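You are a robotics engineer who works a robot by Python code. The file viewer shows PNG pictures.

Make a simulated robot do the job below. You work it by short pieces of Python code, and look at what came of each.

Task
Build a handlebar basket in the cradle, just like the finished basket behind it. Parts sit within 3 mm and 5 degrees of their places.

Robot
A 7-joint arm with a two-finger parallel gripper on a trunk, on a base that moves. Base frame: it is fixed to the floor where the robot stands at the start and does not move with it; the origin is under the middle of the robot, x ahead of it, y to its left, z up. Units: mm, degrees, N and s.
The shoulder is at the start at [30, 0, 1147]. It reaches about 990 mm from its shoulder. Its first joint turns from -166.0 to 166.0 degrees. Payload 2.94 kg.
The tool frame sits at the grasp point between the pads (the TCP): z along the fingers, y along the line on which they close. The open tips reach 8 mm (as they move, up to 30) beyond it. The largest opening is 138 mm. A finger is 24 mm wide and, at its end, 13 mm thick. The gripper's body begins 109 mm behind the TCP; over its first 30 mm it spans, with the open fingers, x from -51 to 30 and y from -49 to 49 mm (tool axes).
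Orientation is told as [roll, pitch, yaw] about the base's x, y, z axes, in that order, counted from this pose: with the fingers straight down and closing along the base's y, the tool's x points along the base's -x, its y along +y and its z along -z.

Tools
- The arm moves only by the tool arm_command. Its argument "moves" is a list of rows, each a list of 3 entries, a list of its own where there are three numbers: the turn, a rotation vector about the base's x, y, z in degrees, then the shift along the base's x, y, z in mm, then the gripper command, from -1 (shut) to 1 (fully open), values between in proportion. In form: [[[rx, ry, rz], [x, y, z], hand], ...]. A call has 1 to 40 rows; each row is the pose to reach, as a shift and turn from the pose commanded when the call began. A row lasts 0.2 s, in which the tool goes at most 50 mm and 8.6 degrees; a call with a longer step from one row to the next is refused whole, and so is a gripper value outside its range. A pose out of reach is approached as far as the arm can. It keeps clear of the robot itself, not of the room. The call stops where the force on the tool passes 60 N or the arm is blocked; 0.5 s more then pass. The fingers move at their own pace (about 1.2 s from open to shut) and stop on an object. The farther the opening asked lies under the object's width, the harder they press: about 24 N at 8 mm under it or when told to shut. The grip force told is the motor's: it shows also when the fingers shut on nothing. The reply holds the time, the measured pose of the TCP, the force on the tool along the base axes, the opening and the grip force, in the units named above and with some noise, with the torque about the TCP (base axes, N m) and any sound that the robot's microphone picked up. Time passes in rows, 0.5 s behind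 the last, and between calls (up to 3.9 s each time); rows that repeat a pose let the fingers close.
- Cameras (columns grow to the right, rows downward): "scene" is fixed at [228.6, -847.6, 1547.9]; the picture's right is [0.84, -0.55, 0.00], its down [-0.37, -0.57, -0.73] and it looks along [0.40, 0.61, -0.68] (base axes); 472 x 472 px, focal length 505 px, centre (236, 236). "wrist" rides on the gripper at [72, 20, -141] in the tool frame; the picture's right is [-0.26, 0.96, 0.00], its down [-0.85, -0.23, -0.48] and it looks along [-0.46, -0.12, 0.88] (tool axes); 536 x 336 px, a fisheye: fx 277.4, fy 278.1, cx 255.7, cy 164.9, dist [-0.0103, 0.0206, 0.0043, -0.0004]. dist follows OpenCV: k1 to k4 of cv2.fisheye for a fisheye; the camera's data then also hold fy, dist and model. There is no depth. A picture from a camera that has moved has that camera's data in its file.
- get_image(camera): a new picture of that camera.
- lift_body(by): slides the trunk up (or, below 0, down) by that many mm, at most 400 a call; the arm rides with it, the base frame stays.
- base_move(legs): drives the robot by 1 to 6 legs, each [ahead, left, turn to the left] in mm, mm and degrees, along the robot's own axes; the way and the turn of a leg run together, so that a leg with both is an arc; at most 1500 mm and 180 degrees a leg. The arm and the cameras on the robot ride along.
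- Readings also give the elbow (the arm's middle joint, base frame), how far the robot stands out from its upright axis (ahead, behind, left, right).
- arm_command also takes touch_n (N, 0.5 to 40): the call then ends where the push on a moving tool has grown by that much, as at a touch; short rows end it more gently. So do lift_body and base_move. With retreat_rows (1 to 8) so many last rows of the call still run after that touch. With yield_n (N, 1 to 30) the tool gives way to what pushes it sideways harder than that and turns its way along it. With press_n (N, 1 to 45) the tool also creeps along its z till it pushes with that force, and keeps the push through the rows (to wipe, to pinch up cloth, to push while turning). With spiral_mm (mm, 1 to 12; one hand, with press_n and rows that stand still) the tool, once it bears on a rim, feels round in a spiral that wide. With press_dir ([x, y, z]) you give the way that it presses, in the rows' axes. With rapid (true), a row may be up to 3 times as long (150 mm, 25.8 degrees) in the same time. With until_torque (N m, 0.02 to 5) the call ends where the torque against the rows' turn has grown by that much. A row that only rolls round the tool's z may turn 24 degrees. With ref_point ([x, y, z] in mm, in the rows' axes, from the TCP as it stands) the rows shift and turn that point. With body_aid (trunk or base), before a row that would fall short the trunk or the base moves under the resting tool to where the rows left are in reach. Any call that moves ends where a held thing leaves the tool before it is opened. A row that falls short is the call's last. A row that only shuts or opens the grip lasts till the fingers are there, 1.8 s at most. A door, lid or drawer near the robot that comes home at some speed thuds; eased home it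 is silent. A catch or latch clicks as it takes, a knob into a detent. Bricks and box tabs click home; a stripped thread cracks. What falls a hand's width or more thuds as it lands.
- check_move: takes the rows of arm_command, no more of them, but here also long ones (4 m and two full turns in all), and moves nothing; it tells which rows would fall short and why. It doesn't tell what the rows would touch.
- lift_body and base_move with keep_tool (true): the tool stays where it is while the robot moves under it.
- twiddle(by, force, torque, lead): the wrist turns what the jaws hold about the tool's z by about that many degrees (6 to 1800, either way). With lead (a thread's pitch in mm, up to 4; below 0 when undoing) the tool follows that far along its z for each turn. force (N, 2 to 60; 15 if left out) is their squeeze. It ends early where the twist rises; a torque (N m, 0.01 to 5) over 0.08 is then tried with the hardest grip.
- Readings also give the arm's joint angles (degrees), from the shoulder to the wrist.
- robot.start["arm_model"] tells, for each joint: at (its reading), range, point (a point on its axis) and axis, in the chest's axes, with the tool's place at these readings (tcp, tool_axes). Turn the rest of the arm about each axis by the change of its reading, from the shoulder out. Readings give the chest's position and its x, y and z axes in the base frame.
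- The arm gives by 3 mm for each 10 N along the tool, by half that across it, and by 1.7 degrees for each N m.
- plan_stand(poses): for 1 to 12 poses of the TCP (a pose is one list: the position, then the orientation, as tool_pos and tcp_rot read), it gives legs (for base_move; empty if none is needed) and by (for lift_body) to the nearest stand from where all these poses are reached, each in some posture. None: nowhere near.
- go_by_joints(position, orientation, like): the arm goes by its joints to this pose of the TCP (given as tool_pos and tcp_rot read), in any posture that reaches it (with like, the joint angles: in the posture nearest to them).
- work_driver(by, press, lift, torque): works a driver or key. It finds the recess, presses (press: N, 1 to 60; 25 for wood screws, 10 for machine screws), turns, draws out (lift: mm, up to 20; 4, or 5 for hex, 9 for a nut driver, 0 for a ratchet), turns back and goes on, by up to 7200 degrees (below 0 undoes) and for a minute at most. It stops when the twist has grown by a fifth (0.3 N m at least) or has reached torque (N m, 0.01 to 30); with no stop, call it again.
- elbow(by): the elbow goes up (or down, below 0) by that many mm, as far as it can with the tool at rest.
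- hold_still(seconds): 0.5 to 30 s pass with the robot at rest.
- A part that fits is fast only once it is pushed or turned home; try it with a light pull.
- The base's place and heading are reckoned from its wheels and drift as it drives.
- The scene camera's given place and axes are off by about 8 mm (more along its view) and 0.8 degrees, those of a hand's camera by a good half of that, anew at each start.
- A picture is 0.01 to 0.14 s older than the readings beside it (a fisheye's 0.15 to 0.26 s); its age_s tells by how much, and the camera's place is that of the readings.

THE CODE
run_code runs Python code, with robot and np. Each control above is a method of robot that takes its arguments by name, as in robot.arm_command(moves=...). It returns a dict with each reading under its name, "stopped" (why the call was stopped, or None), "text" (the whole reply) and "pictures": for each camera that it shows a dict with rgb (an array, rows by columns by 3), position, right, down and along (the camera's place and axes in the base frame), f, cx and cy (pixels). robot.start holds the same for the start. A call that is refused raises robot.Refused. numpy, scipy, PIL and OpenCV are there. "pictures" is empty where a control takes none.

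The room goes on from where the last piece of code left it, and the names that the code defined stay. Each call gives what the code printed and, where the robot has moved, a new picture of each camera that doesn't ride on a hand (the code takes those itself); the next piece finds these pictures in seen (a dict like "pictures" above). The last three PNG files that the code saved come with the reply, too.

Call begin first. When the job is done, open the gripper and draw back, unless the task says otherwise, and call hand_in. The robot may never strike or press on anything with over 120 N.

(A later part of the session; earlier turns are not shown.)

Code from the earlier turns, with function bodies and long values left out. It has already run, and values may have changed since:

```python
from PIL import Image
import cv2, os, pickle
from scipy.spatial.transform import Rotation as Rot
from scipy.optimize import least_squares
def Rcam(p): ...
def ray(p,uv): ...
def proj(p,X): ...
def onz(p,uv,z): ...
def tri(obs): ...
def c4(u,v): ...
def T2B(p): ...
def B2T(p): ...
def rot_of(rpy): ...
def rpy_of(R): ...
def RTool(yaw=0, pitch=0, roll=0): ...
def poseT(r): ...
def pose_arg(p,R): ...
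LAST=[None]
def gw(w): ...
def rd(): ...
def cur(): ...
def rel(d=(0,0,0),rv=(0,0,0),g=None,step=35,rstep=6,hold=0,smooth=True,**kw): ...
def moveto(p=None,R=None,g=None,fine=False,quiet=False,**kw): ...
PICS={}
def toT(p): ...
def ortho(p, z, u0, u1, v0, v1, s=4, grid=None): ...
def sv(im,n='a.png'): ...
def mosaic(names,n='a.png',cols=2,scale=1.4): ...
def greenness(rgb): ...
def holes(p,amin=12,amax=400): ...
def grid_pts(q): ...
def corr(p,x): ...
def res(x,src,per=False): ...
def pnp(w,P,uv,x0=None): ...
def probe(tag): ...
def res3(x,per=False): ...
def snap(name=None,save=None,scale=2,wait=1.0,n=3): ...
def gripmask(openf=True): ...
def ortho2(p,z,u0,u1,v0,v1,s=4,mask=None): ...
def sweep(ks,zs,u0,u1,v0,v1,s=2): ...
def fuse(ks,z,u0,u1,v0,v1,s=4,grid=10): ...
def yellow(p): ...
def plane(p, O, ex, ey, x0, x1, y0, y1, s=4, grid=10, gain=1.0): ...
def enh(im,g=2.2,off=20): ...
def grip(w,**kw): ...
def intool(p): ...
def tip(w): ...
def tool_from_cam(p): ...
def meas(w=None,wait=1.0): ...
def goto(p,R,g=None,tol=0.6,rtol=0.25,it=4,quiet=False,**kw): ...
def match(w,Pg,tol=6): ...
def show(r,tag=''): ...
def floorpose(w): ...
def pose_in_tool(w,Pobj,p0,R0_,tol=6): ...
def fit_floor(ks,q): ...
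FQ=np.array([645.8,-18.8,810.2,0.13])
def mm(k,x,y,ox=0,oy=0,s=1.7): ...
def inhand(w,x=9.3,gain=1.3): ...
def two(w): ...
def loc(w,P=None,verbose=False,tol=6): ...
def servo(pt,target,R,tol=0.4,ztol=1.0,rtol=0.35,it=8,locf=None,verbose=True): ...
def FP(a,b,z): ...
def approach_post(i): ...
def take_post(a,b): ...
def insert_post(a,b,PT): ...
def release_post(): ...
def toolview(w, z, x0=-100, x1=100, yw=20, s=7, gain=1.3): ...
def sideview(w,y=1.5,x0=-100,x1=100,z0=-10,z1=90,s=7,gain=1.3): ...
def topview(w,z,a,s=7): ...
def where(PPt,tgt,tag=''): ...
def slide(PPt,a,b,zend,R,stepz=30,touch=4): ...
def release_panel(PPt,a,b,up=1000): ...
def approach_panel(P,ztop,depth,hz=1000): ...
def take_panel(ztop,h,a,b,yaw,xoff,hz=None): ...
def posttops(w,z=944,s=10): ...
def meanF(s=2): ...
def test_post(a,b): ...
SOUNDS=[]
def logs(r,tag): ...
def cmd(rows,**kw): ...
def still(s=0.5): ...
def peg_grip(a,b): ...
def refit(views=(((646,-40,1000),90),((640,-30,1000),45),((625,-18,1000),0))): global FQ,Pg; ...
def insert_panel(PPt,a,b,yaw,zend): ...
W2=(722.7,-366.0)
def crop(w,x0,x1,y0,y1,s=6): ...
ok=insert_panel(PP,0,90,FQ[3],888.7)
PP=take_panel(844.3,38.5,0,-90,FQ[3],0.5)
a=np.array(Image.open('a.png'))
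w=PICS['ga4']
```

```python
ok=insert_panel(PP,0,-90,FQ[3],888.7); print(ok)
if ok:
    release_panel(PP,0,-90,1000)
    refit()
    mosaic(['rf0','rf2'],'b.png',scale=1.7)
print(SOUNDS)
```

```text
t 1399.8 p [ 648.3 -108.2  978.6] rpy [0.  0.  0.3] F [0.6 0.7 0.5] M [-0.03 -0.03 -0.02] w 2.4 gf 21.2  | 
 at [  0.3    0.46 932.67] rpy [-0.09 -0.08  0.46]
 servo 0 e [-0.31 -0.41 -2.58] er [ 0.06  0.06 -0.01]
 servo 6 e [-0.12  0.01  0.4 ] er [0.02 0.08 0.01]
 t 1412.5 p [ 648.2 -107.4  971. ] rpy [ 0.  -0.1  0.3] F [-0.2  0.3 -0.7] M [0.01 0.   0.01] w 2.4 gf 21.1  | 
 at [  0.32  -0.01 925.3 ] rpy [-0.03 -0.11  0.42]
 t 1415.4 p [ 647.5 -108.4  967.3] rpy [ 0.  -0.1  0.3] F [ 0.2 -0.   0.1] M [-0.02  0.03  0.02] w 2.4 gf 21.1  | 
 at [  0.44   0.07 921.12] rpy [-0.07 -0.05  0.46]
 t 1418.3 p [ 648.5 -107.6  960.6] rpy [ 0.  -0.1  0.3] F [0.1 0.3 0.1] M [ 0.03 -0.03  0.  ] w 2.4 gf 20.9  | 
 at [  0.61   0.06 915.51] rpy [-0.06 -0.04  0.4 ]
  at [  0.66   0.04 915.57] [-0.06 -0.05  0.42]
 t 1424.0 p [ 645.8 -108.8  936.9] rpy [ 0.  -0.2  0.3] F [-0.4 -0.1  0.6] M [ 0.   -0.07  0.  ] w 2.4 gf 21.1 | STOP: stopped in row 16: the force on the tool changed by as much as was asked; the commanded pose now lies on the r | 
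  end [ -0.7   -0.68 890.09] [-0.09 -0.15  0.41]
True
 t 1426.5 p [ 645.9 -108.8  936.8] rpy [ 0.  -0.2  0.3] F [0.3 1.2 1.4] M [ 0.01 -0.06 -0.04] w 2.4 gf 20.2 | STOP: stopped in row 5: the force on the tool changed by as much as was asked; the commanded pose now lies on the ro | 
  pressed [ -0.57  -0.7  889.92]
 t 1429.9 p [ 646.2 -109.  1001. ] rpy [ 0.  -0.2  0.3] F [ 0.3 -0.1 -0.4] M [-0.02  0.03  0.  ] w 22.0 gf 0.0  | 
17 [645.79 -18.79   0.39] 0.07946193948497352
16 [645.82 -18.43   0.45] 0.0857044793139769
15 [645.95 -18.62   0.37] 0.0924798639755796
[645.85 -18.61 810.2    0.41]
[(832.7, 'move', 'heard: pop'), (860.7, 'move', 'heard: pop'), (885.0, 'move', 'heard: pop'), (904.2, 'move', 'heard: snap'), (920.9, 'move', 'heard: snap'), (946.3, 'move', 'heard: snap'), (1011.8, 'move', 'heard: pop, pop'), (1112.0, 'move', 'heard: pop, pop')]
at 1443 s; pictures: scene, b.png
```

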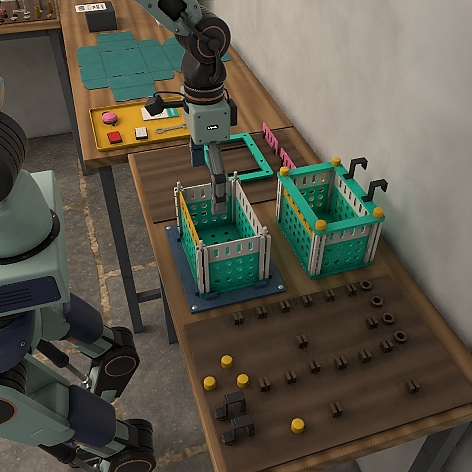

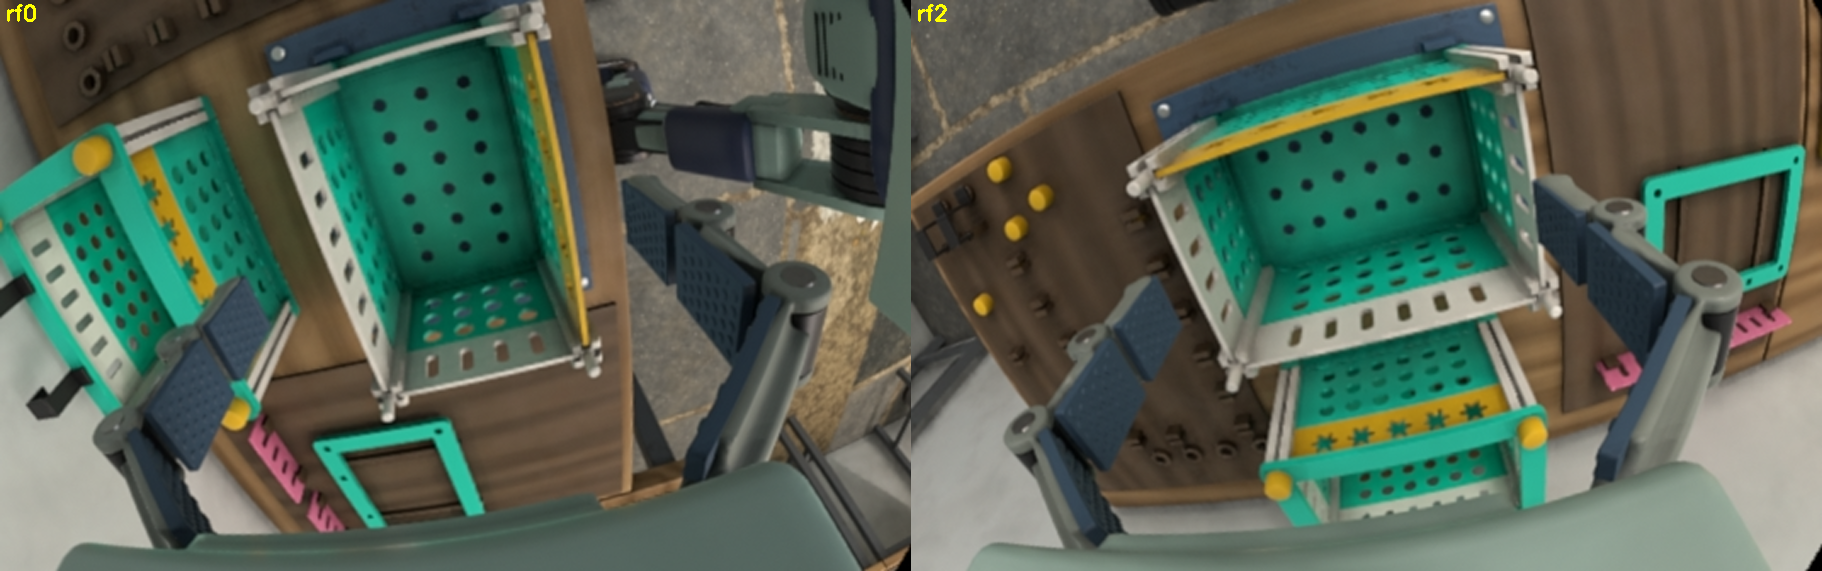

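```python
def peg_grip(a,b,z=965,yaw=90):
    Rr=RTool(yaw+FQ[3])
    moveto(FP(a,b,1005),Rr,g=gw(24),quiet=True)
    servo(np.zeros(3),FP(a,b,985),Rr,it=2,tol=0.7,verbose=False)
    w=snap('pg'); loc(w,verbose=True)
    r=rel((0,0,z-985),step=3,touch_n=4); 
    if r['stopped']: show(r); return
    servo(np.zeros(3),FP(a,b,z),Rr,it=8,tol=0.45,verbose=True)
    r=grip(0); show(r); print(a,b,meanF(1))
    r=grip(24); r=rel((0,0,1005-z),step=10)
for a,b in ((-60,-90),(60,-90),(60,90),(-60,90)): peg_grip(a,b)
```

```text
loc n 5 dx [ 0.95 -0.45 -0.66 -0.05  0.01 -0.04] rms 0.08402646475463997
 servo 0 e [ 0.7   0.88 -0.22] er [-0.06 -0.05  0.02]
 servo 1 e [ 0.2  -0.39  0.1 ] er [-0.03 -0.04 -0.05]
   !!! 1457.1 move heard: snap
 t 1457.1 p [ 586.5 -108.   965.1] rpy [ 0.1 -0.1 90.5] F [ 0.2  0.4 -0.4] M [ 0.01  0.   -0.01] w 7.6 gf 23.7  | meanF [ 0.4  0.1 -0.1] ; heard: snap
-60 -90 [0.96 0.46 0.07]
loc n 6 dx [ 0.7  -0.06 -0.52 -0.05 -0.03 -0.04] rms 0.03662260335527745
 servo 0 e [ 0.03  0.25 -0.41] er [-0.02  0.01 -0.08]
   !!! 1472.1 move heard: snap
 t 1472.1 p [ 707.7 -107.7  966.2] rpy [ 0.   0.  90.5] F [ 0.9 -1.4  0.1] M [ 0.01 -0.03 -0.03] w 7.3 gf 24.0  | meanF [ 0.1 -0.3 -0.2] ; heard: snap
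60 -90 [ 0.85 -0.59 -0.16]
loc n 8 dx [ 0.8  -0.2   0.17 -0.   -0.    0.05] rms 0.057439279842030413
 servo 0 e [-0.59 -0.17  0.38] er [ 0.18  0.04 -0.01]
 servo 3 e [-0.13  0.32  0.02] er [0.18 0.03 0.01]
   !!! 1491.6 move heard: snap
 t 1491.6 p [706.5  72.2 965. ] rpy [-0.1  0.2 90.4] F [-0.4 -0.1  0.3] M [0.02 0.01 0.  ] w 7.0 gf 24.3  | meanF [ 0.  -0.  -0.1] ; heard: snap
60 90 [-0.33 -0.08 -0.11]
loc n 12 dx [ 0.75 -0.72 -0.43 -0.02  0.04  0.01] rms 0.07164147115175999
 servo 0 e [ 0.86 -0.2   0.52] er [-0.23  0.08 -0.03]
 servo 4 e [-0.35 -0.34 -0.31] er [-0.28  0.02 -0.03]
   !!! 1512.1 move heard: snap
 t 1512.1 p [585.9  71.1 965.3] rpy [-0.1 -0.2 90.4] F [ 0.  -0.7  0.3] M [-0.02  0.01 -0.04] w 7.1 gf 23.7  | meanF [-0.3 -0.3 -0.2] ; heard: snap
-60 90 [-0.39 -0.81 -0.06]
at 1515 s; pictures: scene
```

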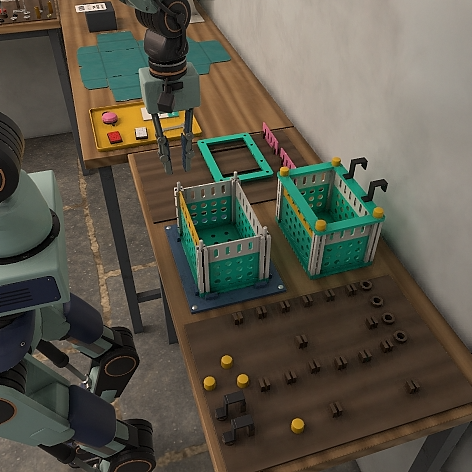

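```python
moveto((640,200,1005),RTool(90),g=1,quiet=True)
rs=[]
for i,(pp,y) in enumerate([((760,290,920),90),((750,310,900),0),((770,330,920),45)]):
    moveto(pp,RTool(y),quiet=True); snap('r%d'%i); rs.append('r%d'%i)
for k in rs:
    h=holes(PICS[k],8,300); X=np.array([onz(PICS[k],a[:2],820) for a in h]); m=(X[:,0]>690)&(X[:,0]<850)&(X[:,1]>200)&(X[:,1]<420)
    print(k,np.c_[X[m,:2],h[m,2]])
sv(np.hstack([ortho(PICS[k],820,685,855,200,425,4,20) for k in ('r0','r1')]),'a.png')
```

```text
r0 [[713.94 221.86  47.  ]
 [832.86 222.83  24.  ]
 [835.41 272.46  23.  ]
 [834.82 351.87  10.  ]
 [712.49 400.84  11.  ]]
r1 [[712.53 401.88  32.  ]
 [713.75 222.54  21.  ]
 [835.08 353.02  10.  ]]
r2 [[711.13 401.58  22.  ]
 [831.16 223.44  10.  ]
 [833.95 272.99  18.  ]
 [833.53 352.58  13.  ]]
at 1529 s; pictures: scene, a.png
```

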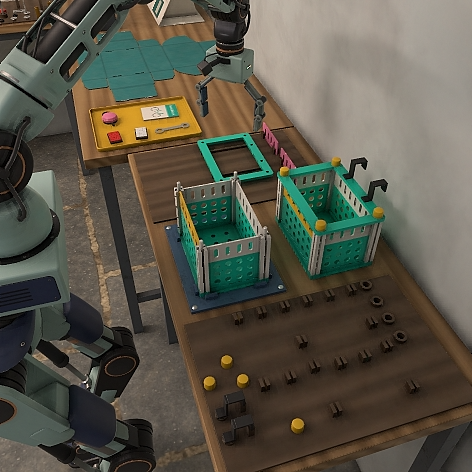

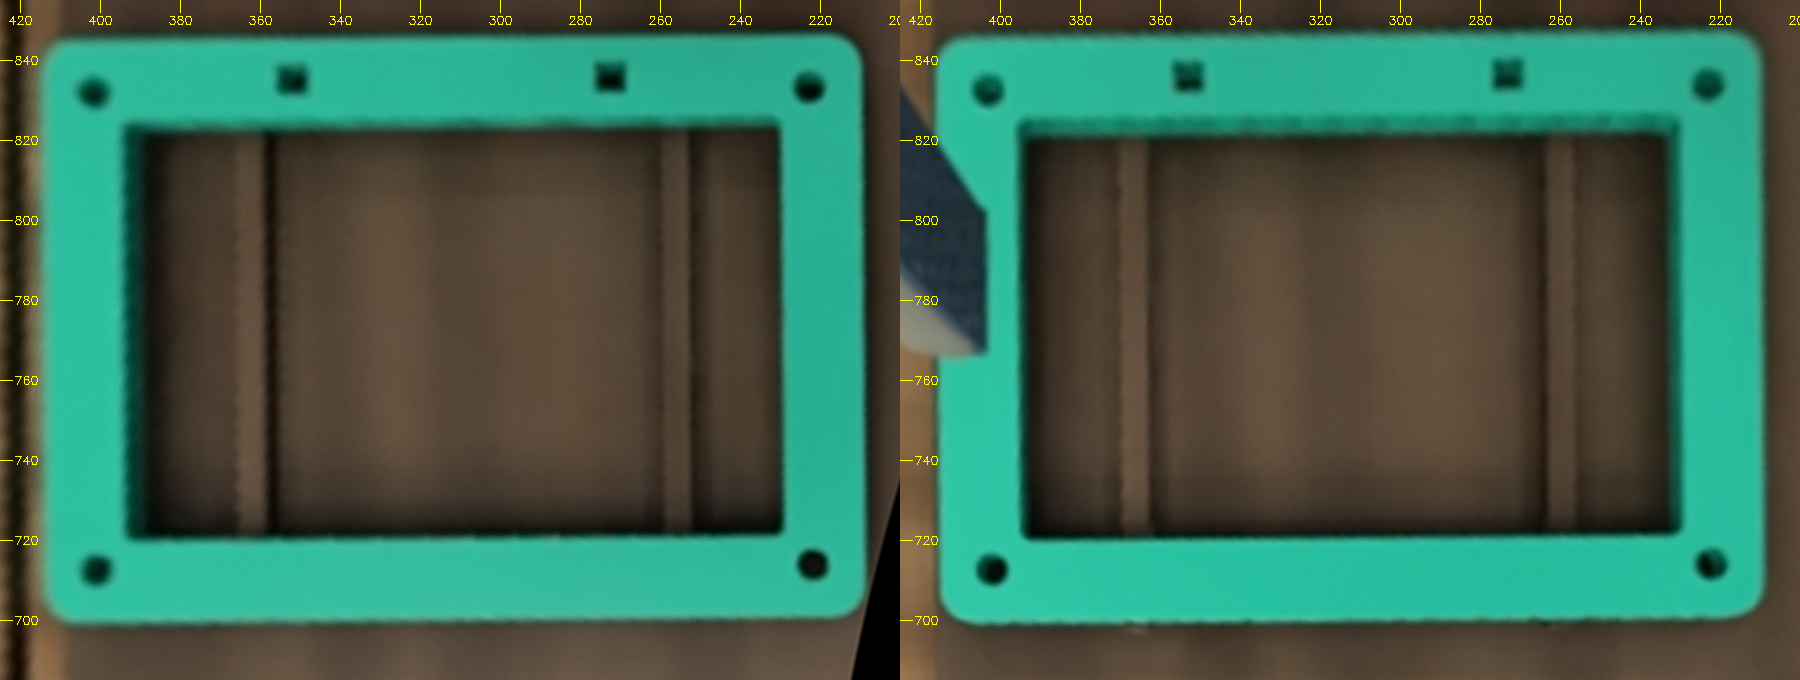

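```python
RG=(710.5,311.8)
r=moveto((*RG,900),RTool(90.42),g=gw(38),quiet=True)
r=goto((*RG,865),RTool(90.42),step=15,it=2)
p0,_=cur(); r=rel((0,0,838.5-p0[2]),step=4,touch_n=4); show(r)
r=goto((*RG,838.5),RTool(90.42),step=5,it=6,tol=0.5,rtol=0.2)
w=snap('rg0','b.png'); pm,Rm=meas(w); print(pm,rpy_of(Rm))
def rimview(w,z,s=5): return plane(intool(w),(0,0,z),(1,0,0),(0,1,0),-115,115,-145,25,s,gain=1.1)
sv(rimview(w,pm[2]-819),'a.png')
```

```text
goto [710.5 311.8 865. ] err [-0.27  0.45 -0.49] [-0.08  0.05 -0.06] it 1
 t 1537.7 p [712.5 311.3 838.4] rpy [-0.1 -0.1 90.5] F [ 1.2 -0.2  0.1] M [ 0.    0.02 -0.01] w 37.5 gf 0.1  | 
goto [710.5 311.8 838.5] err [-0.47  0.32  0.11] [-0.11  0.01 -0.07] it 5
[710.98 311.43 838.39] [-0.01 -0.11 90.49]
at 1547 s; pictures: scene, b.png, a.png
```

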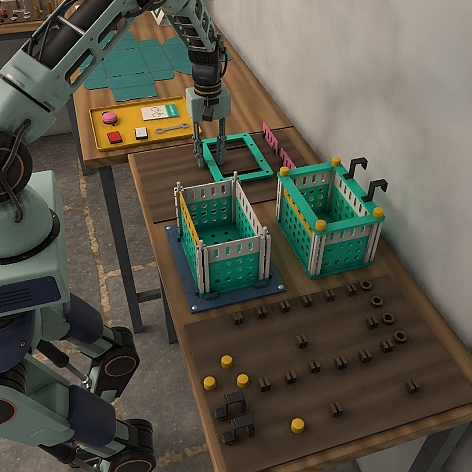

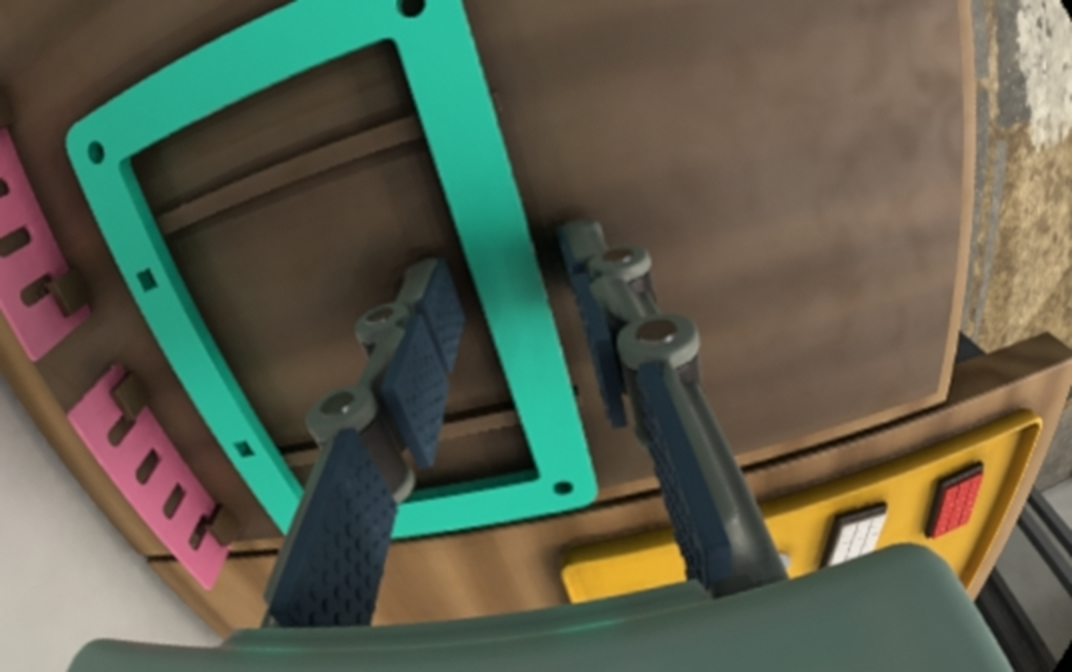

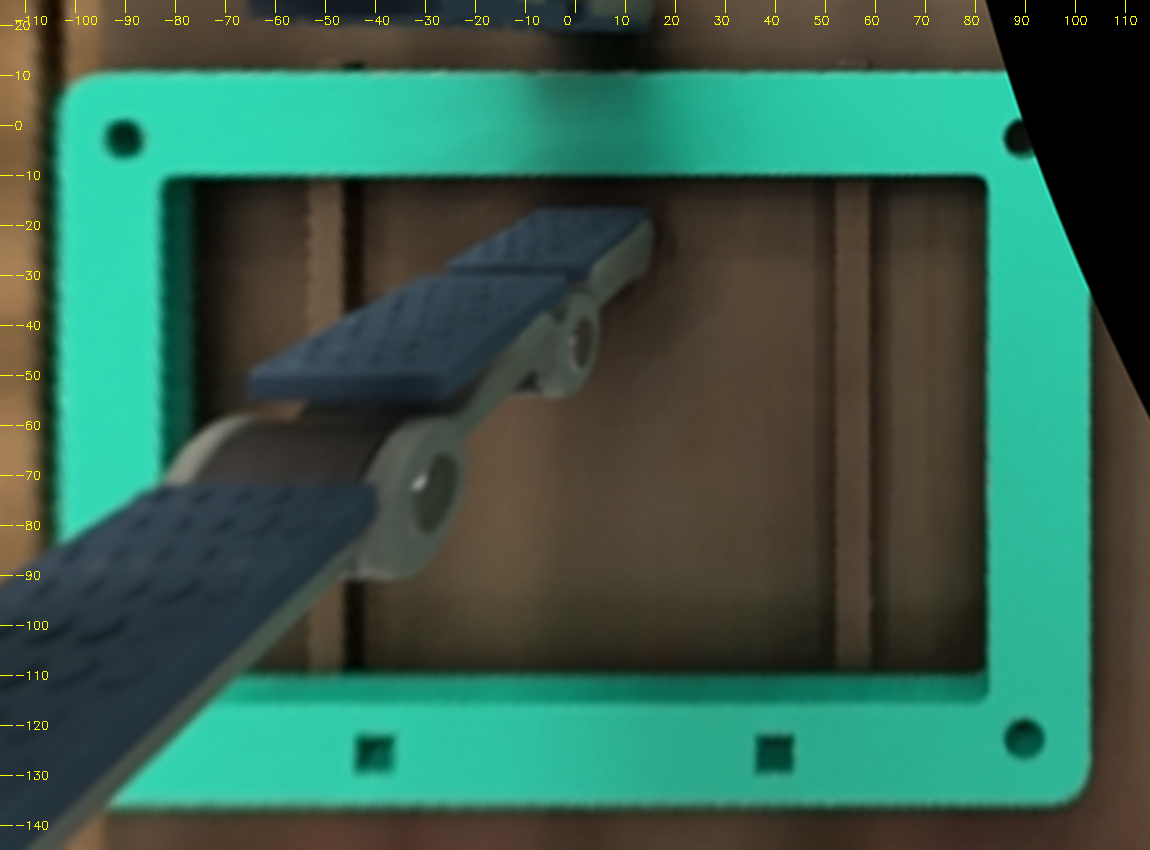

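```python
RIMP=np.array([[-60,90,0],[-60,-90,0],[60,-90,0],[60,90,0],[63,40,0],[63,-40,0]],float)
def hole_uv(cam,C,ex,ey,rad=7.0,s=6):
    xs=np.arange(-rad,rad+1e-6,1/s); Xs,Ys=np.meshgrid(xs,xs)
    for it in range(3):
        X=C+Xs[...,None]*ex+Ys[...,None]*ey
        uv=proj(cam,X).astype(np.float32)
        if uv[...,1].min()<-0.5 or uv[...,0].min()<0: return None
        g=cv2.remap(cam['rgb'][...,1].astype(np.float32),uv[...,0],uv[...,1],cv2.INTER_CUBIC)
        rr=np.hypot(Xs,Ys); ring=(rr>rad-1.0)&(rr<=rad); hi=np.median(g[ring])
        if g[ring].std()>0.12*hi: return None
        m=(g<hi*0.78)&(rr<rad)
        if m.sum()<30*s*s: return None
        C=C+Xs[m].mean()*ex+Ys[m].mean()*ey
    return proj(cam,C)
def rim_in_tool(w,p0,R0_,verbose=True):
    ct=intool(w); p=p0.copy(); R=R0_.copy()
    for it in range(2):
        o=[(i,hole_uv(ct,p+R@P,R[:,0],R[:,1])) for i,P in enumerate(RIMP)]; o=[(i,u) for i,u in o if u is not None]
        idx=[i for i,u in o]; uv=np.array([u for i,u in o])
        f=lambda x:np.r_[(proj(ct,RIMP[idx]@(Rot.from_rotvec(x[3:],degrees=True).as_matrix()@R0_).T+p0+x[:3])-uv).ravel()/0.15,x[:3]/5,x[3:]/3]
        s=least_squares(f,np.zeros(6)); p=p0+s.x[:3]; R=Rot.from_rotvec(s.x[3:],degrees=True).as_matrix()@R0_
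    if verbose: print('rim',idx,p,s.x[3:],'rms',np.sqrt(np.mean(s.fun[:-6]**2))*0.15)
    return p,R
RP0=np.array([-0.2,-62.6,19.4]); RR0=RTool(90).T
rim_in_tool(w,RP0,RR0)
r=grip(0); r=still(1); show(r); w=snap('rg1'); rim_in_tool(w,RP0,RR0)
r=rel((0,0,20),step=3,touch_n=8); show(r); print(meanF())
w=snap('rg2','b.png'); RP,RR=rim_in_tool(w,RP0,RR0)
sv(rimview(w,RP[2]),'a.png')
```

```text
rim [0, 2, 4, 5] [ -0.2  -62.76  19.46] [-0.05 -0.06 -0.03] rms 0.048608025083447824
 t 1549.8 p [711.4 311.6 839.2] rpy [ 0.1  0.2 90.1] F [-0.3 -0.4 -0.7] M [-0.05  0.05 -0.02] w 19.9 gf 23.7  | meanF [-0.2  0.2  0.2]
rim [0, 2, 4, 5] [ -0.31 -62.98  19.48] [ 0.01 -0.29 -0.18] rms 0.02224667702630688
 t 1553.3 p [711.1 312.8 859. ] rpy [ 0.2  0.2 90.1] F [-0.1  0.7 -0.9] M [-0.    0.04  0.  ] w 19.9 gf 23.5  | 
[-0.15  0.08 -0.89]
rim [0, 2, 4, 5] [ -0.26 -62.97  19.49] [-0.   -0.29 -0.14] rms 0.04106310981551071
at 1556 s; pictures: scene, b.png, a.png
```

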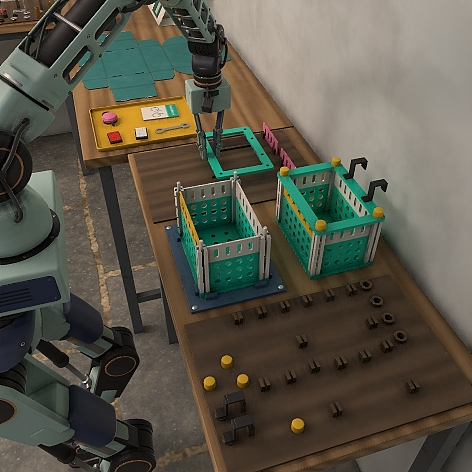

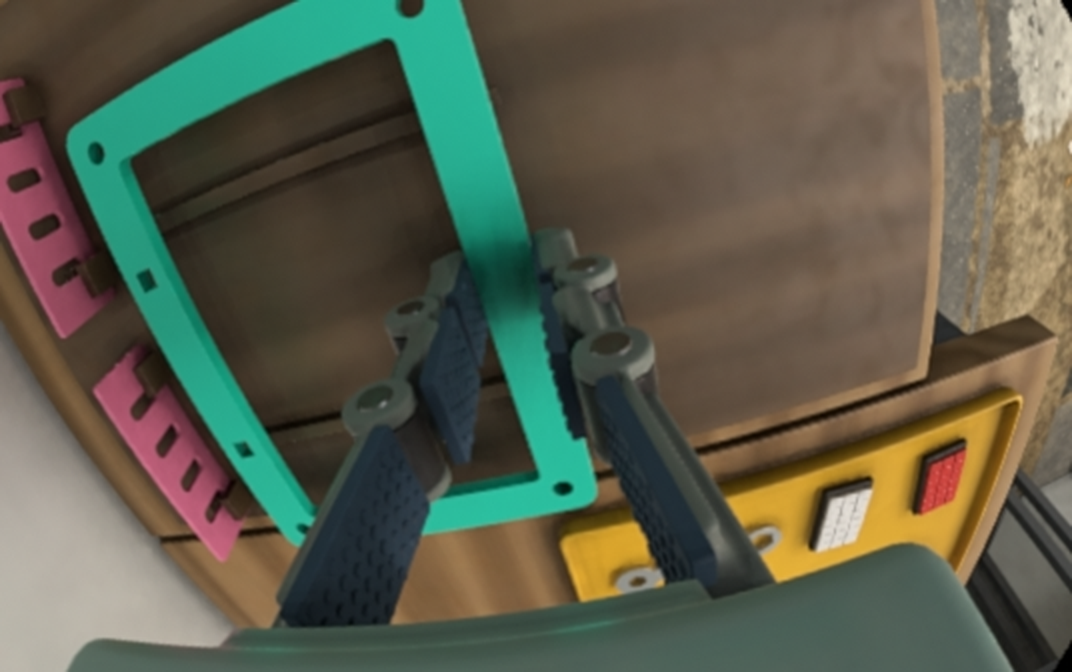

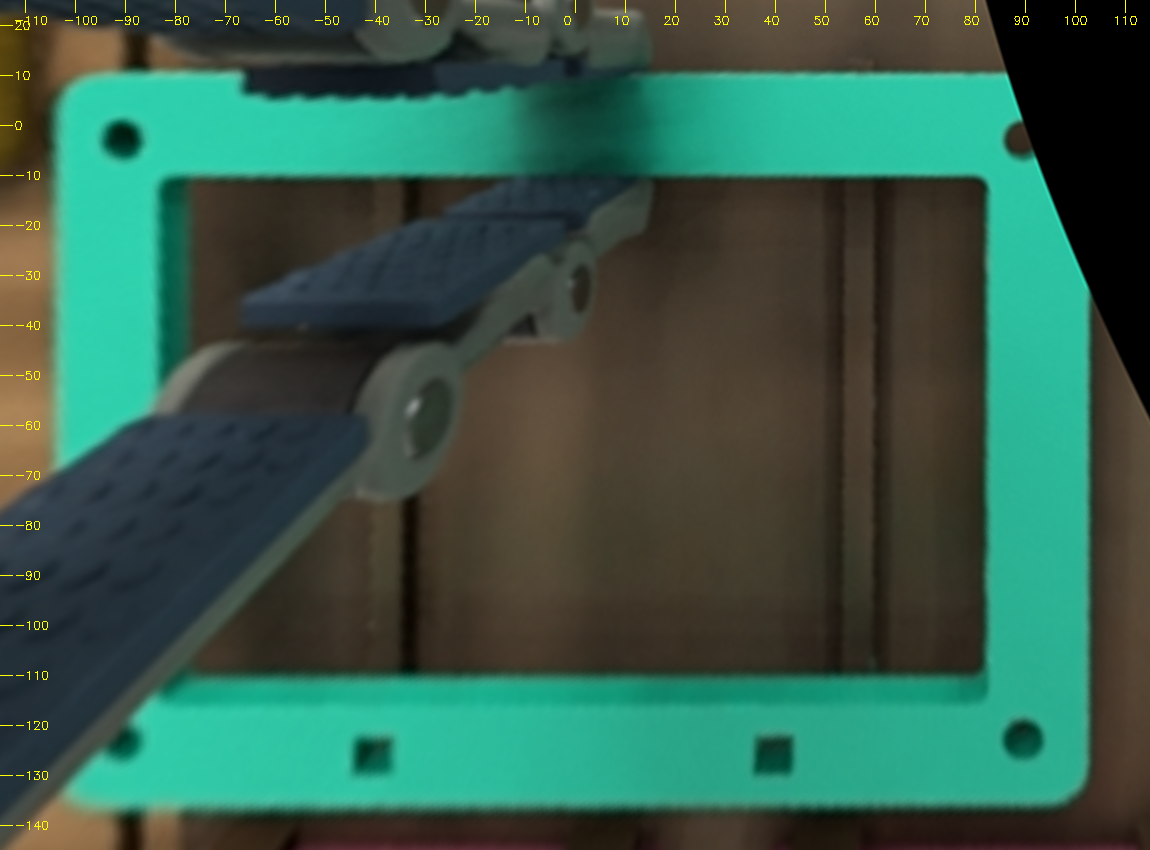

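```python
RF=Rot.from_euler('z',FQ[3],degrees=True).as_matrix()
Rdes=RF@RR.T; print(rpy_of(Rdes))
r=moveto((711,312,1010),RTool(90.4),step=15,quiet=True)
r=moveto((600,200,1010),Rdes,step=20,quiet=True)
r=moveto(FP(-63,0,1010),Rdes,step=20,quiet=True)
w=snap('rg3'); RP,RR=rim_in_tool(w,RP0,RR0); Rdes=RF@RR.T
r=moveto(FP(-63,0,985),Rdes,step=8,quiet=True)
w=servo(RP,FP(0,0,960),Rdes,it=8,tol=0.35,rtol=0.15)
def rimerr(w):
    p,R=loc(w,verbose=True); return np.array([p+R@(RP+RR@P)-FP(P[0],P[1],0) for P in RIMP[:4]])
w=snap('rg4','b.png'); print(rimerr(w)); print(LAST[0]['joint angles'])
```

```text
[-0.    0.29 90.27]
rim [0, 2, 4, 5] [ -0.35 -62.93  19.23] [-0.01 -0.01  0.  ] rms 0.15492603506901056
 servo 0 e [-1.29  0.7  -5.47] er [0.05 0.07 0.34]
 servo 8 e [ 0.12  0.2  -0.38] er [0.16 0.19 0.13]
loc n 9 dx [-0.85 -0.63  0.1   0.02  0.    0.01] rms 0.0479968013191835
[[  0.08  -0.07 959.91]
 [ -0.26  -0.07 960.41]
 [ -0.26  -0.3  960.82]
 [  0.08  -0.3  960.32]]
[12.0, 3.8, 20.9, 138.4, -2.5, 37.9, -79.5]
at 1581 s; pictures: scene, b.png
```

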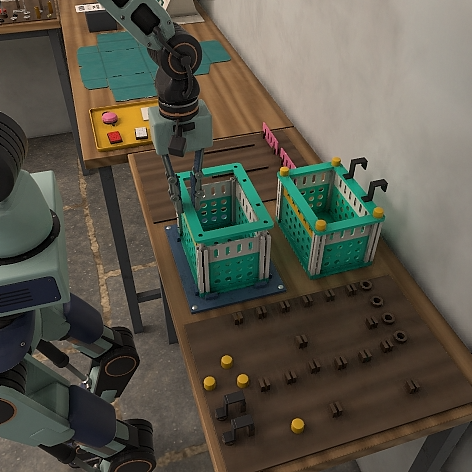

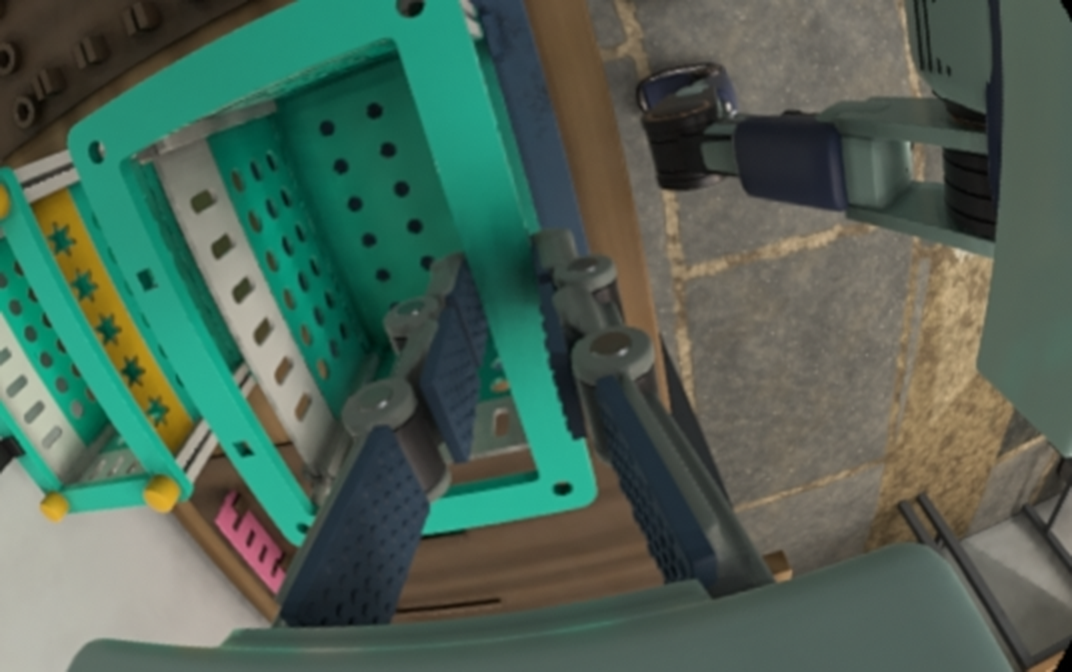

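```python
ct=intool(PICS['rg2'])
RP,RR=rim_in_tool(PICS['rg2'],RP0,RR0); Rdes=RF@RR.T
for i,P in enumerate(RIMP): print(i,[hole_uv(intool(PICS[k]),RP+RR@P,RR[:,0],RR[:,1]) for k in ('rg2','rg3','rg4')])
w=servo(RP,FP(0,0,956),Rdes,it=12,tol=0.3,rtol=0.17)
print(rimerr(w))
```

```text
rim [0, 2, 4, 5] [ -0.26 -62.97  19.49] [-0.   -0.29 -0.14] rms 0.04106310981551071
0 [array([281.13, 243.81]), array([280.97, 243.91]), array([280.87, 243.96])]
1 [None, None, None]
2 [array([47.7 , 76.18]), array([47.46, 76.14]), array([47.38, 75.98])]
3 [None, None, None]
4 [array([121.56, 224.5 ]), array([121.53, 224.41]), array([121.4 , 224.26])]
5 [array([ 72.96, 139.87]), array([ 72.5 , 140.15]), array([ 72.77, 139.5 ])]
 servo 0 e [ 0.11  0.29 -4.18] er [-0.12  0.21 -0.  ]
 servo 12 e [-0.48  0.12  0.38] er [-0.24  0.1  -0.07]
loc n 9 dx [-0.15 -0.7  -1.18 -0.06  0.02  0.09] rms 0.06703177053682162
[[  0.37  -0.19 955.89]
 [  0.58  -0.18 955.13]
 [  0.58  -0.04 955.34]
 [  0.37  -0.05 956.1 ]]
at 1600 s; pictures: scene
```

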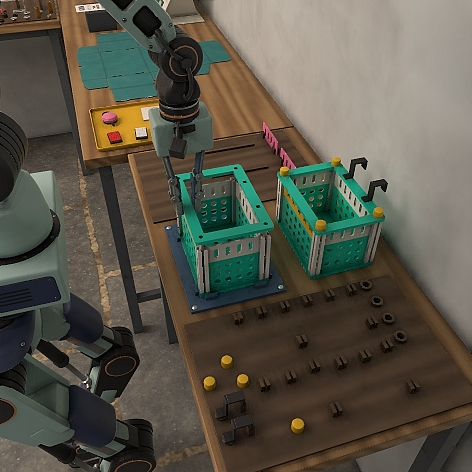

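```python
for i in range(4):
    r=rel((-0.3 if i==0 else 0,0,-3),step=0.6,smooth=False,touch_n=2.5); show(r)
    w=snap('rg5'); e=rimerr(w); print(e.ravel(), meanF(1))
    if r['stopped']: break
sv(cv2.resize(w['rgb'],None,fx=2,fy=2,interpolation=cv2.INTER_CUBIC),'b.png')
```

```text
t 1601.6 p [583.4 -19.3 972.9] rpy [-0.1  0.  90.2] F [-0.1  0.1 -1.2] M [-0.02  0.08  0.01] w 19.9 gf 23.8  | 
loc n 9 dx [-0.3   0.18 -0.74 -0.02  0.02  0.14] rms 0.06821720945237499
[ -0.48  -0.6  953.81  -0.21  -0.6  952.92  -0.21  -0.42 953.08  -0.48  -0.42 953.98] [ 0.14  0.24 -0.76]
 t 1604.8 p [583.5 -18.8 970.3] rpy [ 0.   0.  90.3] F [ 0.1  0.4 -1. ] M [0.01 0.05 0.01] w 19.9 gf 24.0  | 
loc n 9 dx [-0.44  0.44 -0.38 -0.02  0.04  0.05] rms 0.05906460811838087
[ -0.37  -0.08 950.41  -0.11  -0.08 949.89  -0.11   0.09 950.03  -0.37   0.09 950.55] [-0.14  0.2  -0.83]
 t 1608.2 p [582.3 -18.4 966.4] rpy [-0.1  0.1 90.4] F [ 0.2 -0.7 -1.8] M [-0.01  0.03  0.05] w 19.9 gf 23.4  | 
loc n 9 dx [ 0.3  -0.32 -0.62 -0.01  0.01  0.09] rms 0.0585683310313055
[ -0.93  -0.44 947.21  -0.18  -0.43 946.22  -0.19   0.07 946.44  -0.94   0.06 947.42] [ 0.08  0.15 -0.89]
 t 1611.4 p [582.5 -19.  964.8] rpy [-0.1  0.  90.4] F [-0.7  0.5 -1.5] M [0.03 0.09 0.02] w 19.9 gf 24.1  | 
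loc n 10 dx [-0.05  0.08 -0.67 -0.02  0.01  0.01] rms 0.9640704441981947
[ -0.65  -0.29 944.64  -0.2   -0.28 943.75  -0.2    0.02 943.79  -0.66   0.01 944.69] [ 0.21  0.13 -1.22]
at 1613 s; pictures: scene, b.png
```

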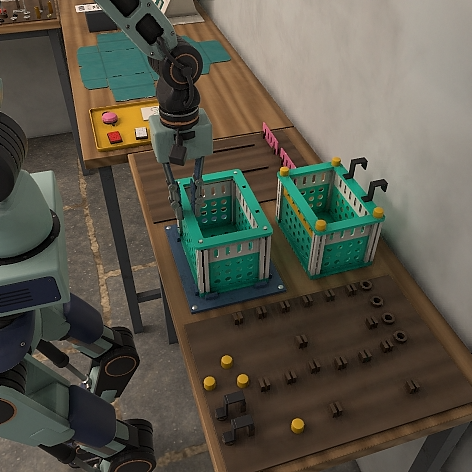

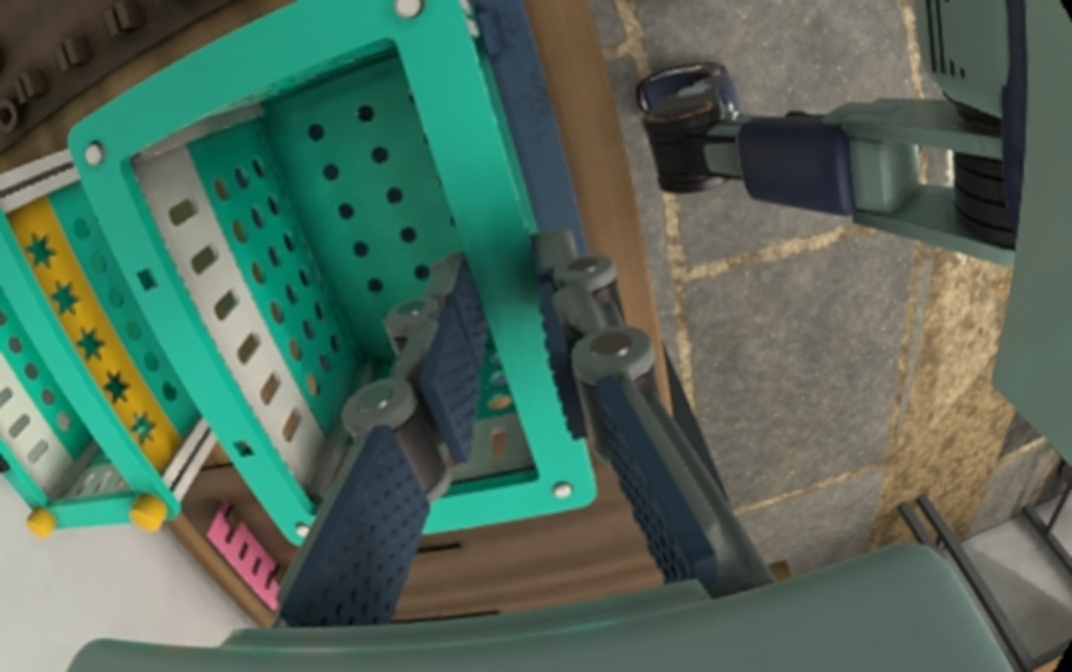

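```python
r=rel((0.3,0,-13),step=0.7,smooth=False,touch_n=5); show(r)
w=snap('rg6','b.png'); e=rimerr(w); print(e.ravel(), meanF(1))
```

```text
t 1617.2 p [583.2 -19.7 955.9] rpy [-0.1  0.2 90.3] F [-0.3  0.7  1. ] M [-0.01 -0.03  0.04] w 19.9 gf 24.6 | STOP: stopped in row 16: the force on the tool changed by as much as was asked; the commanded pose now lies on the r | 
loc n 11 dx [-0.83 -0.06 -0.3  -0.02 -0.02  0.2 ] rms 0.8976767516795973
[ -0.87  -0.51 936.56  -0.13  -0.5  936.27  -0.14  -0.01 936.6   -0.87  -0.02 936.89] [-0.22  0.01 -0.08]
at 1619 s; pictures: scene, b.png
```

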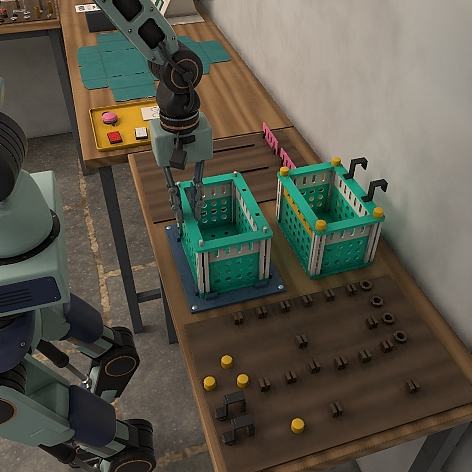

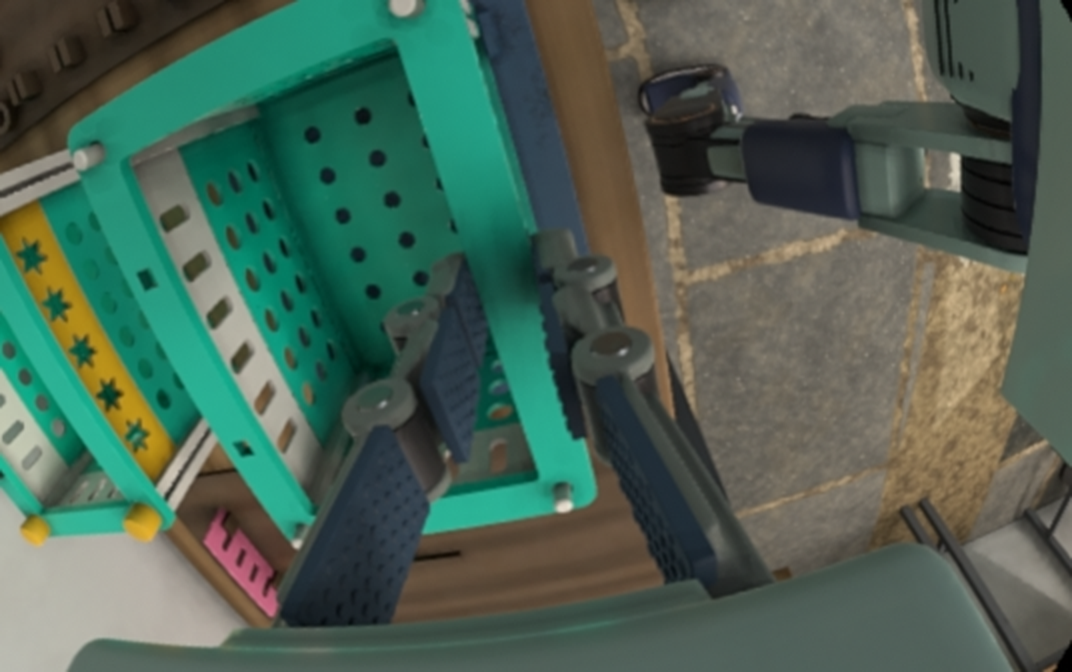

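```python
r=rel((0,0,-6),step=0.8,smooth=False,touch_n=10); show(r)
w=snap('rg7'); e=rimerr(w); print(e.ravel())
r=grip(40); r=rel((0,0,55),step=10); show(r)
moveto((625,-18,1015),RTool(0),g=1,quiet=True); w=snap('v0','b.png'); loc(w,verbose=True)
moveto((650,-40,1015),RTool(90),g=1,quiet=True); w2=snap('v1','c.png'); loc(w2,verbose=True)
sv(np.hstack([ortho(x['loc'],936,560,730,-135,100,3.8,20) for x in (w,w2)]),'a.png')
```

```text
t 1620.8 p [583.3 -19.7 955.8] rpy [-0.1  0.2 90.3] F [-0.   0.4  1.3] M [-0.03  0.   -0.01] w 19.9 gf 24.0 | STOP: stopped in row 6: the force on the tool changed by as much as was asked; the commanded pose now lies on the ro | 
loc n 12 dx [-1.15 -0.21  0.09 -0.03 -0.05  0.2 ] rms 1.0670322068491913
[ -1.16  -0.63 936.92  -0.45  -0.63 936.69  -0.45  -0.15 937.09  -1.17  -0.16 937.33]
 t 1624.8 p [ 582.3  -18.  1010.8] rpy [-0.2  0.2 90.3] F [-0.3  1.   0.5] M [-0.04  0.01 -0.03] w 40.0 gf 0.0  | 
loc n 17 dx [-0.11 -0.85  0.55 -0.01 -0.04  0.12] rms 0.29051794010076903
loc n 18 dx [ 0.69 -0.78 -0.22 -0.03  0.06  0.09] rms 0.07622940987317202
at 1636 s; pictures: scene, b.png, c.png, a.png
```

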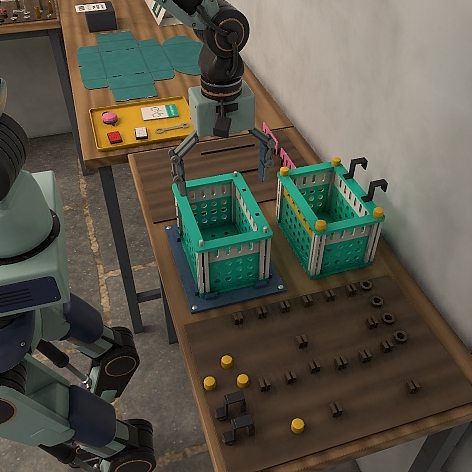

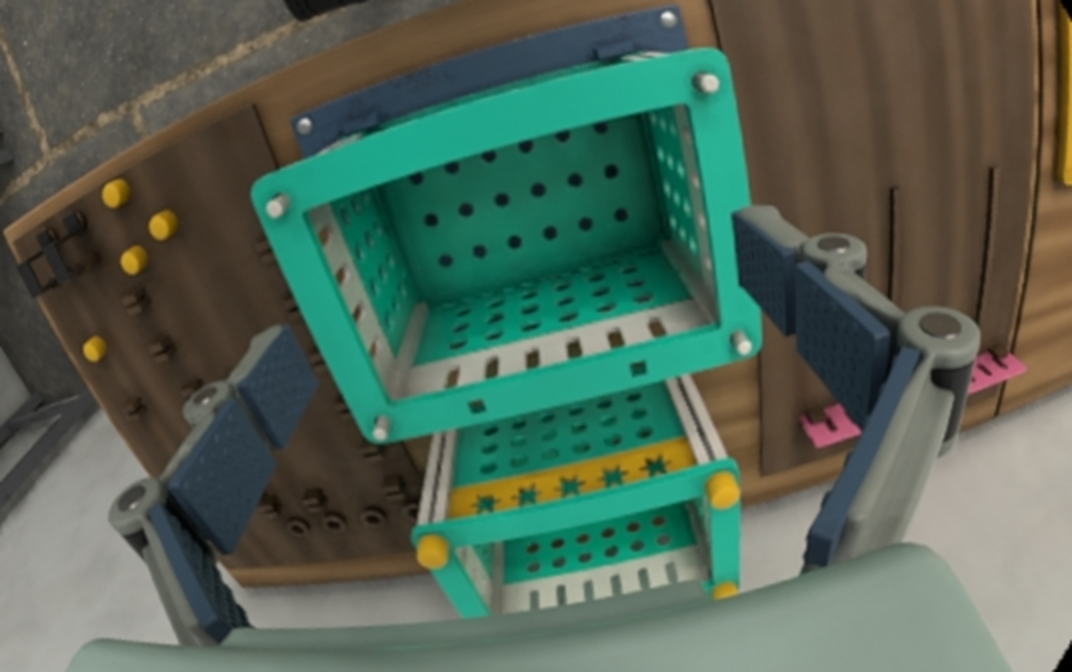

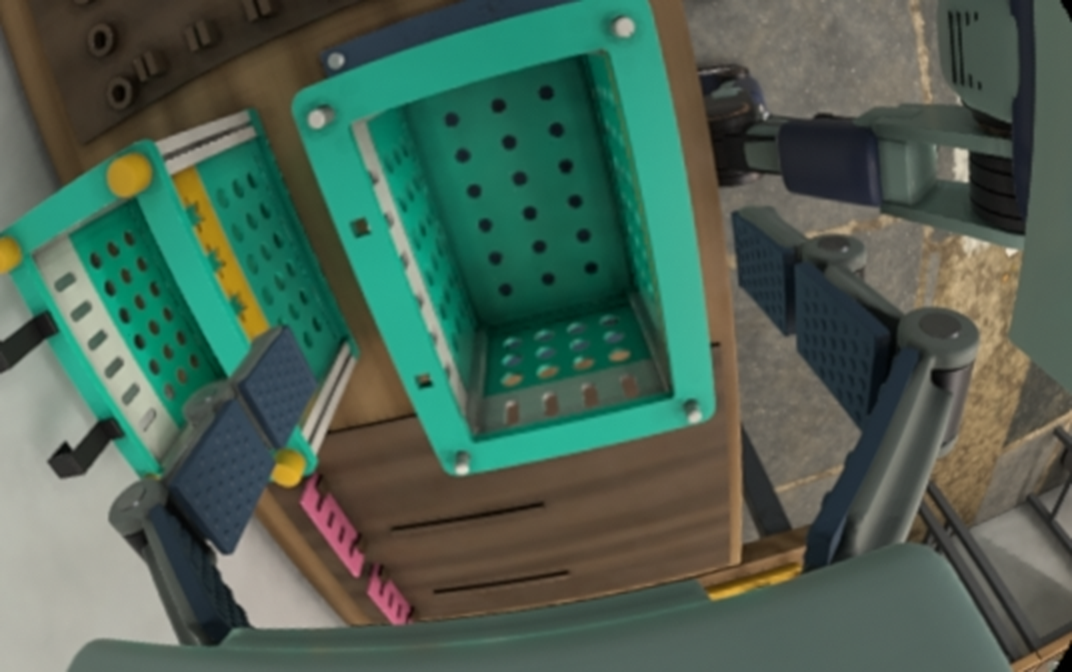

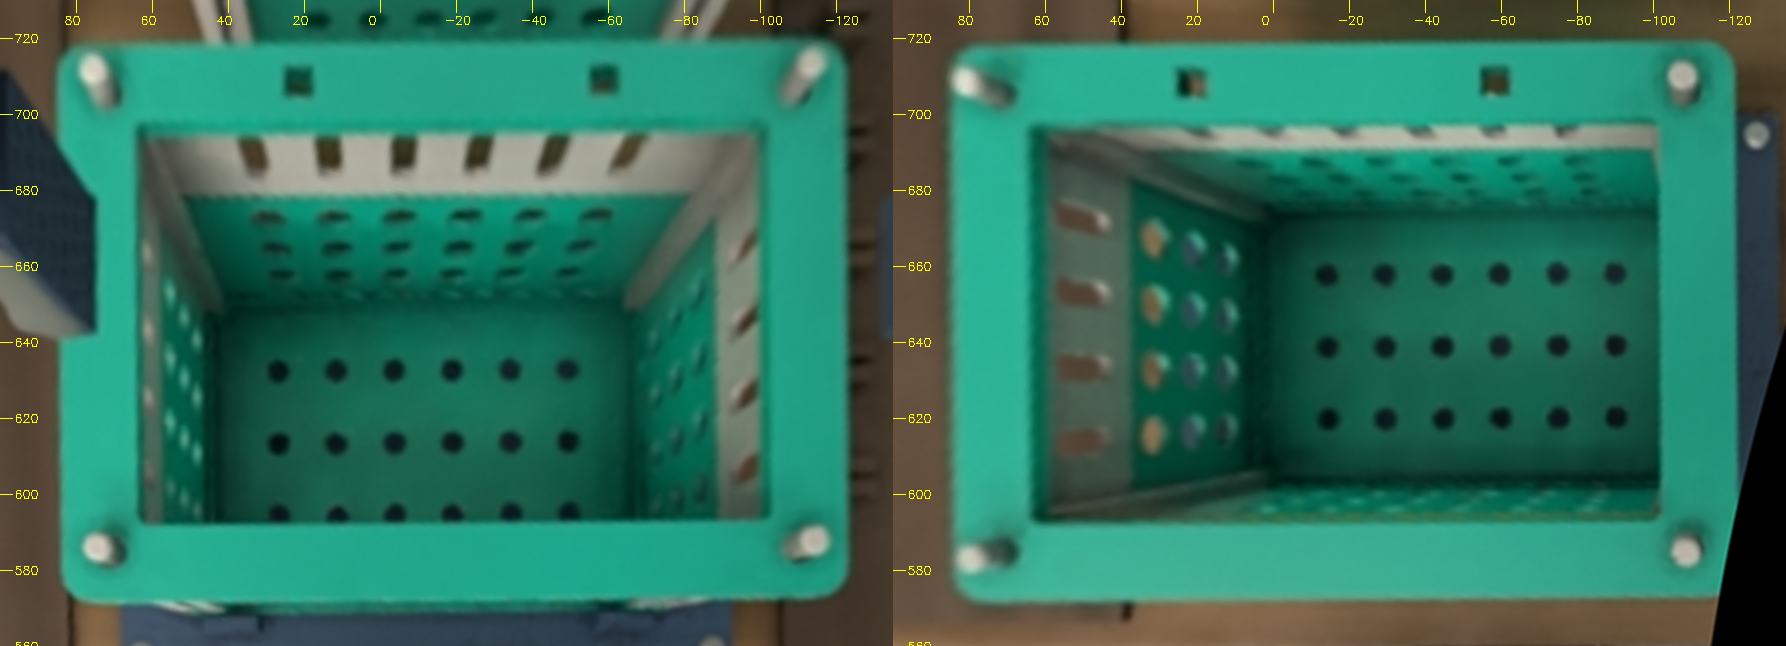

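```python
moveto((620,-250,1015),RTool(60),quiet=True)
hs=[]
for i,(pp,y) in enumerate([((600,-300,890),90),((590,-390,900),90),((590,-400,900),20),((610,-400,900),-60),((640,-400,880),0)]):
    moveto(pp,RTool(y),quiet=True); snap('h%d'%i); hs.append('h%d'%i)
mosaic(hs[:4],'a.png',scale=1.7)
sv(np.hstack([ortho(PICS[k],819.3,530,690,-460,-260,4.2,20) for k in ('h0','h2')]),'b.png')
```

```text
at 1657 s; pictures: scene, a.png, b.png
```

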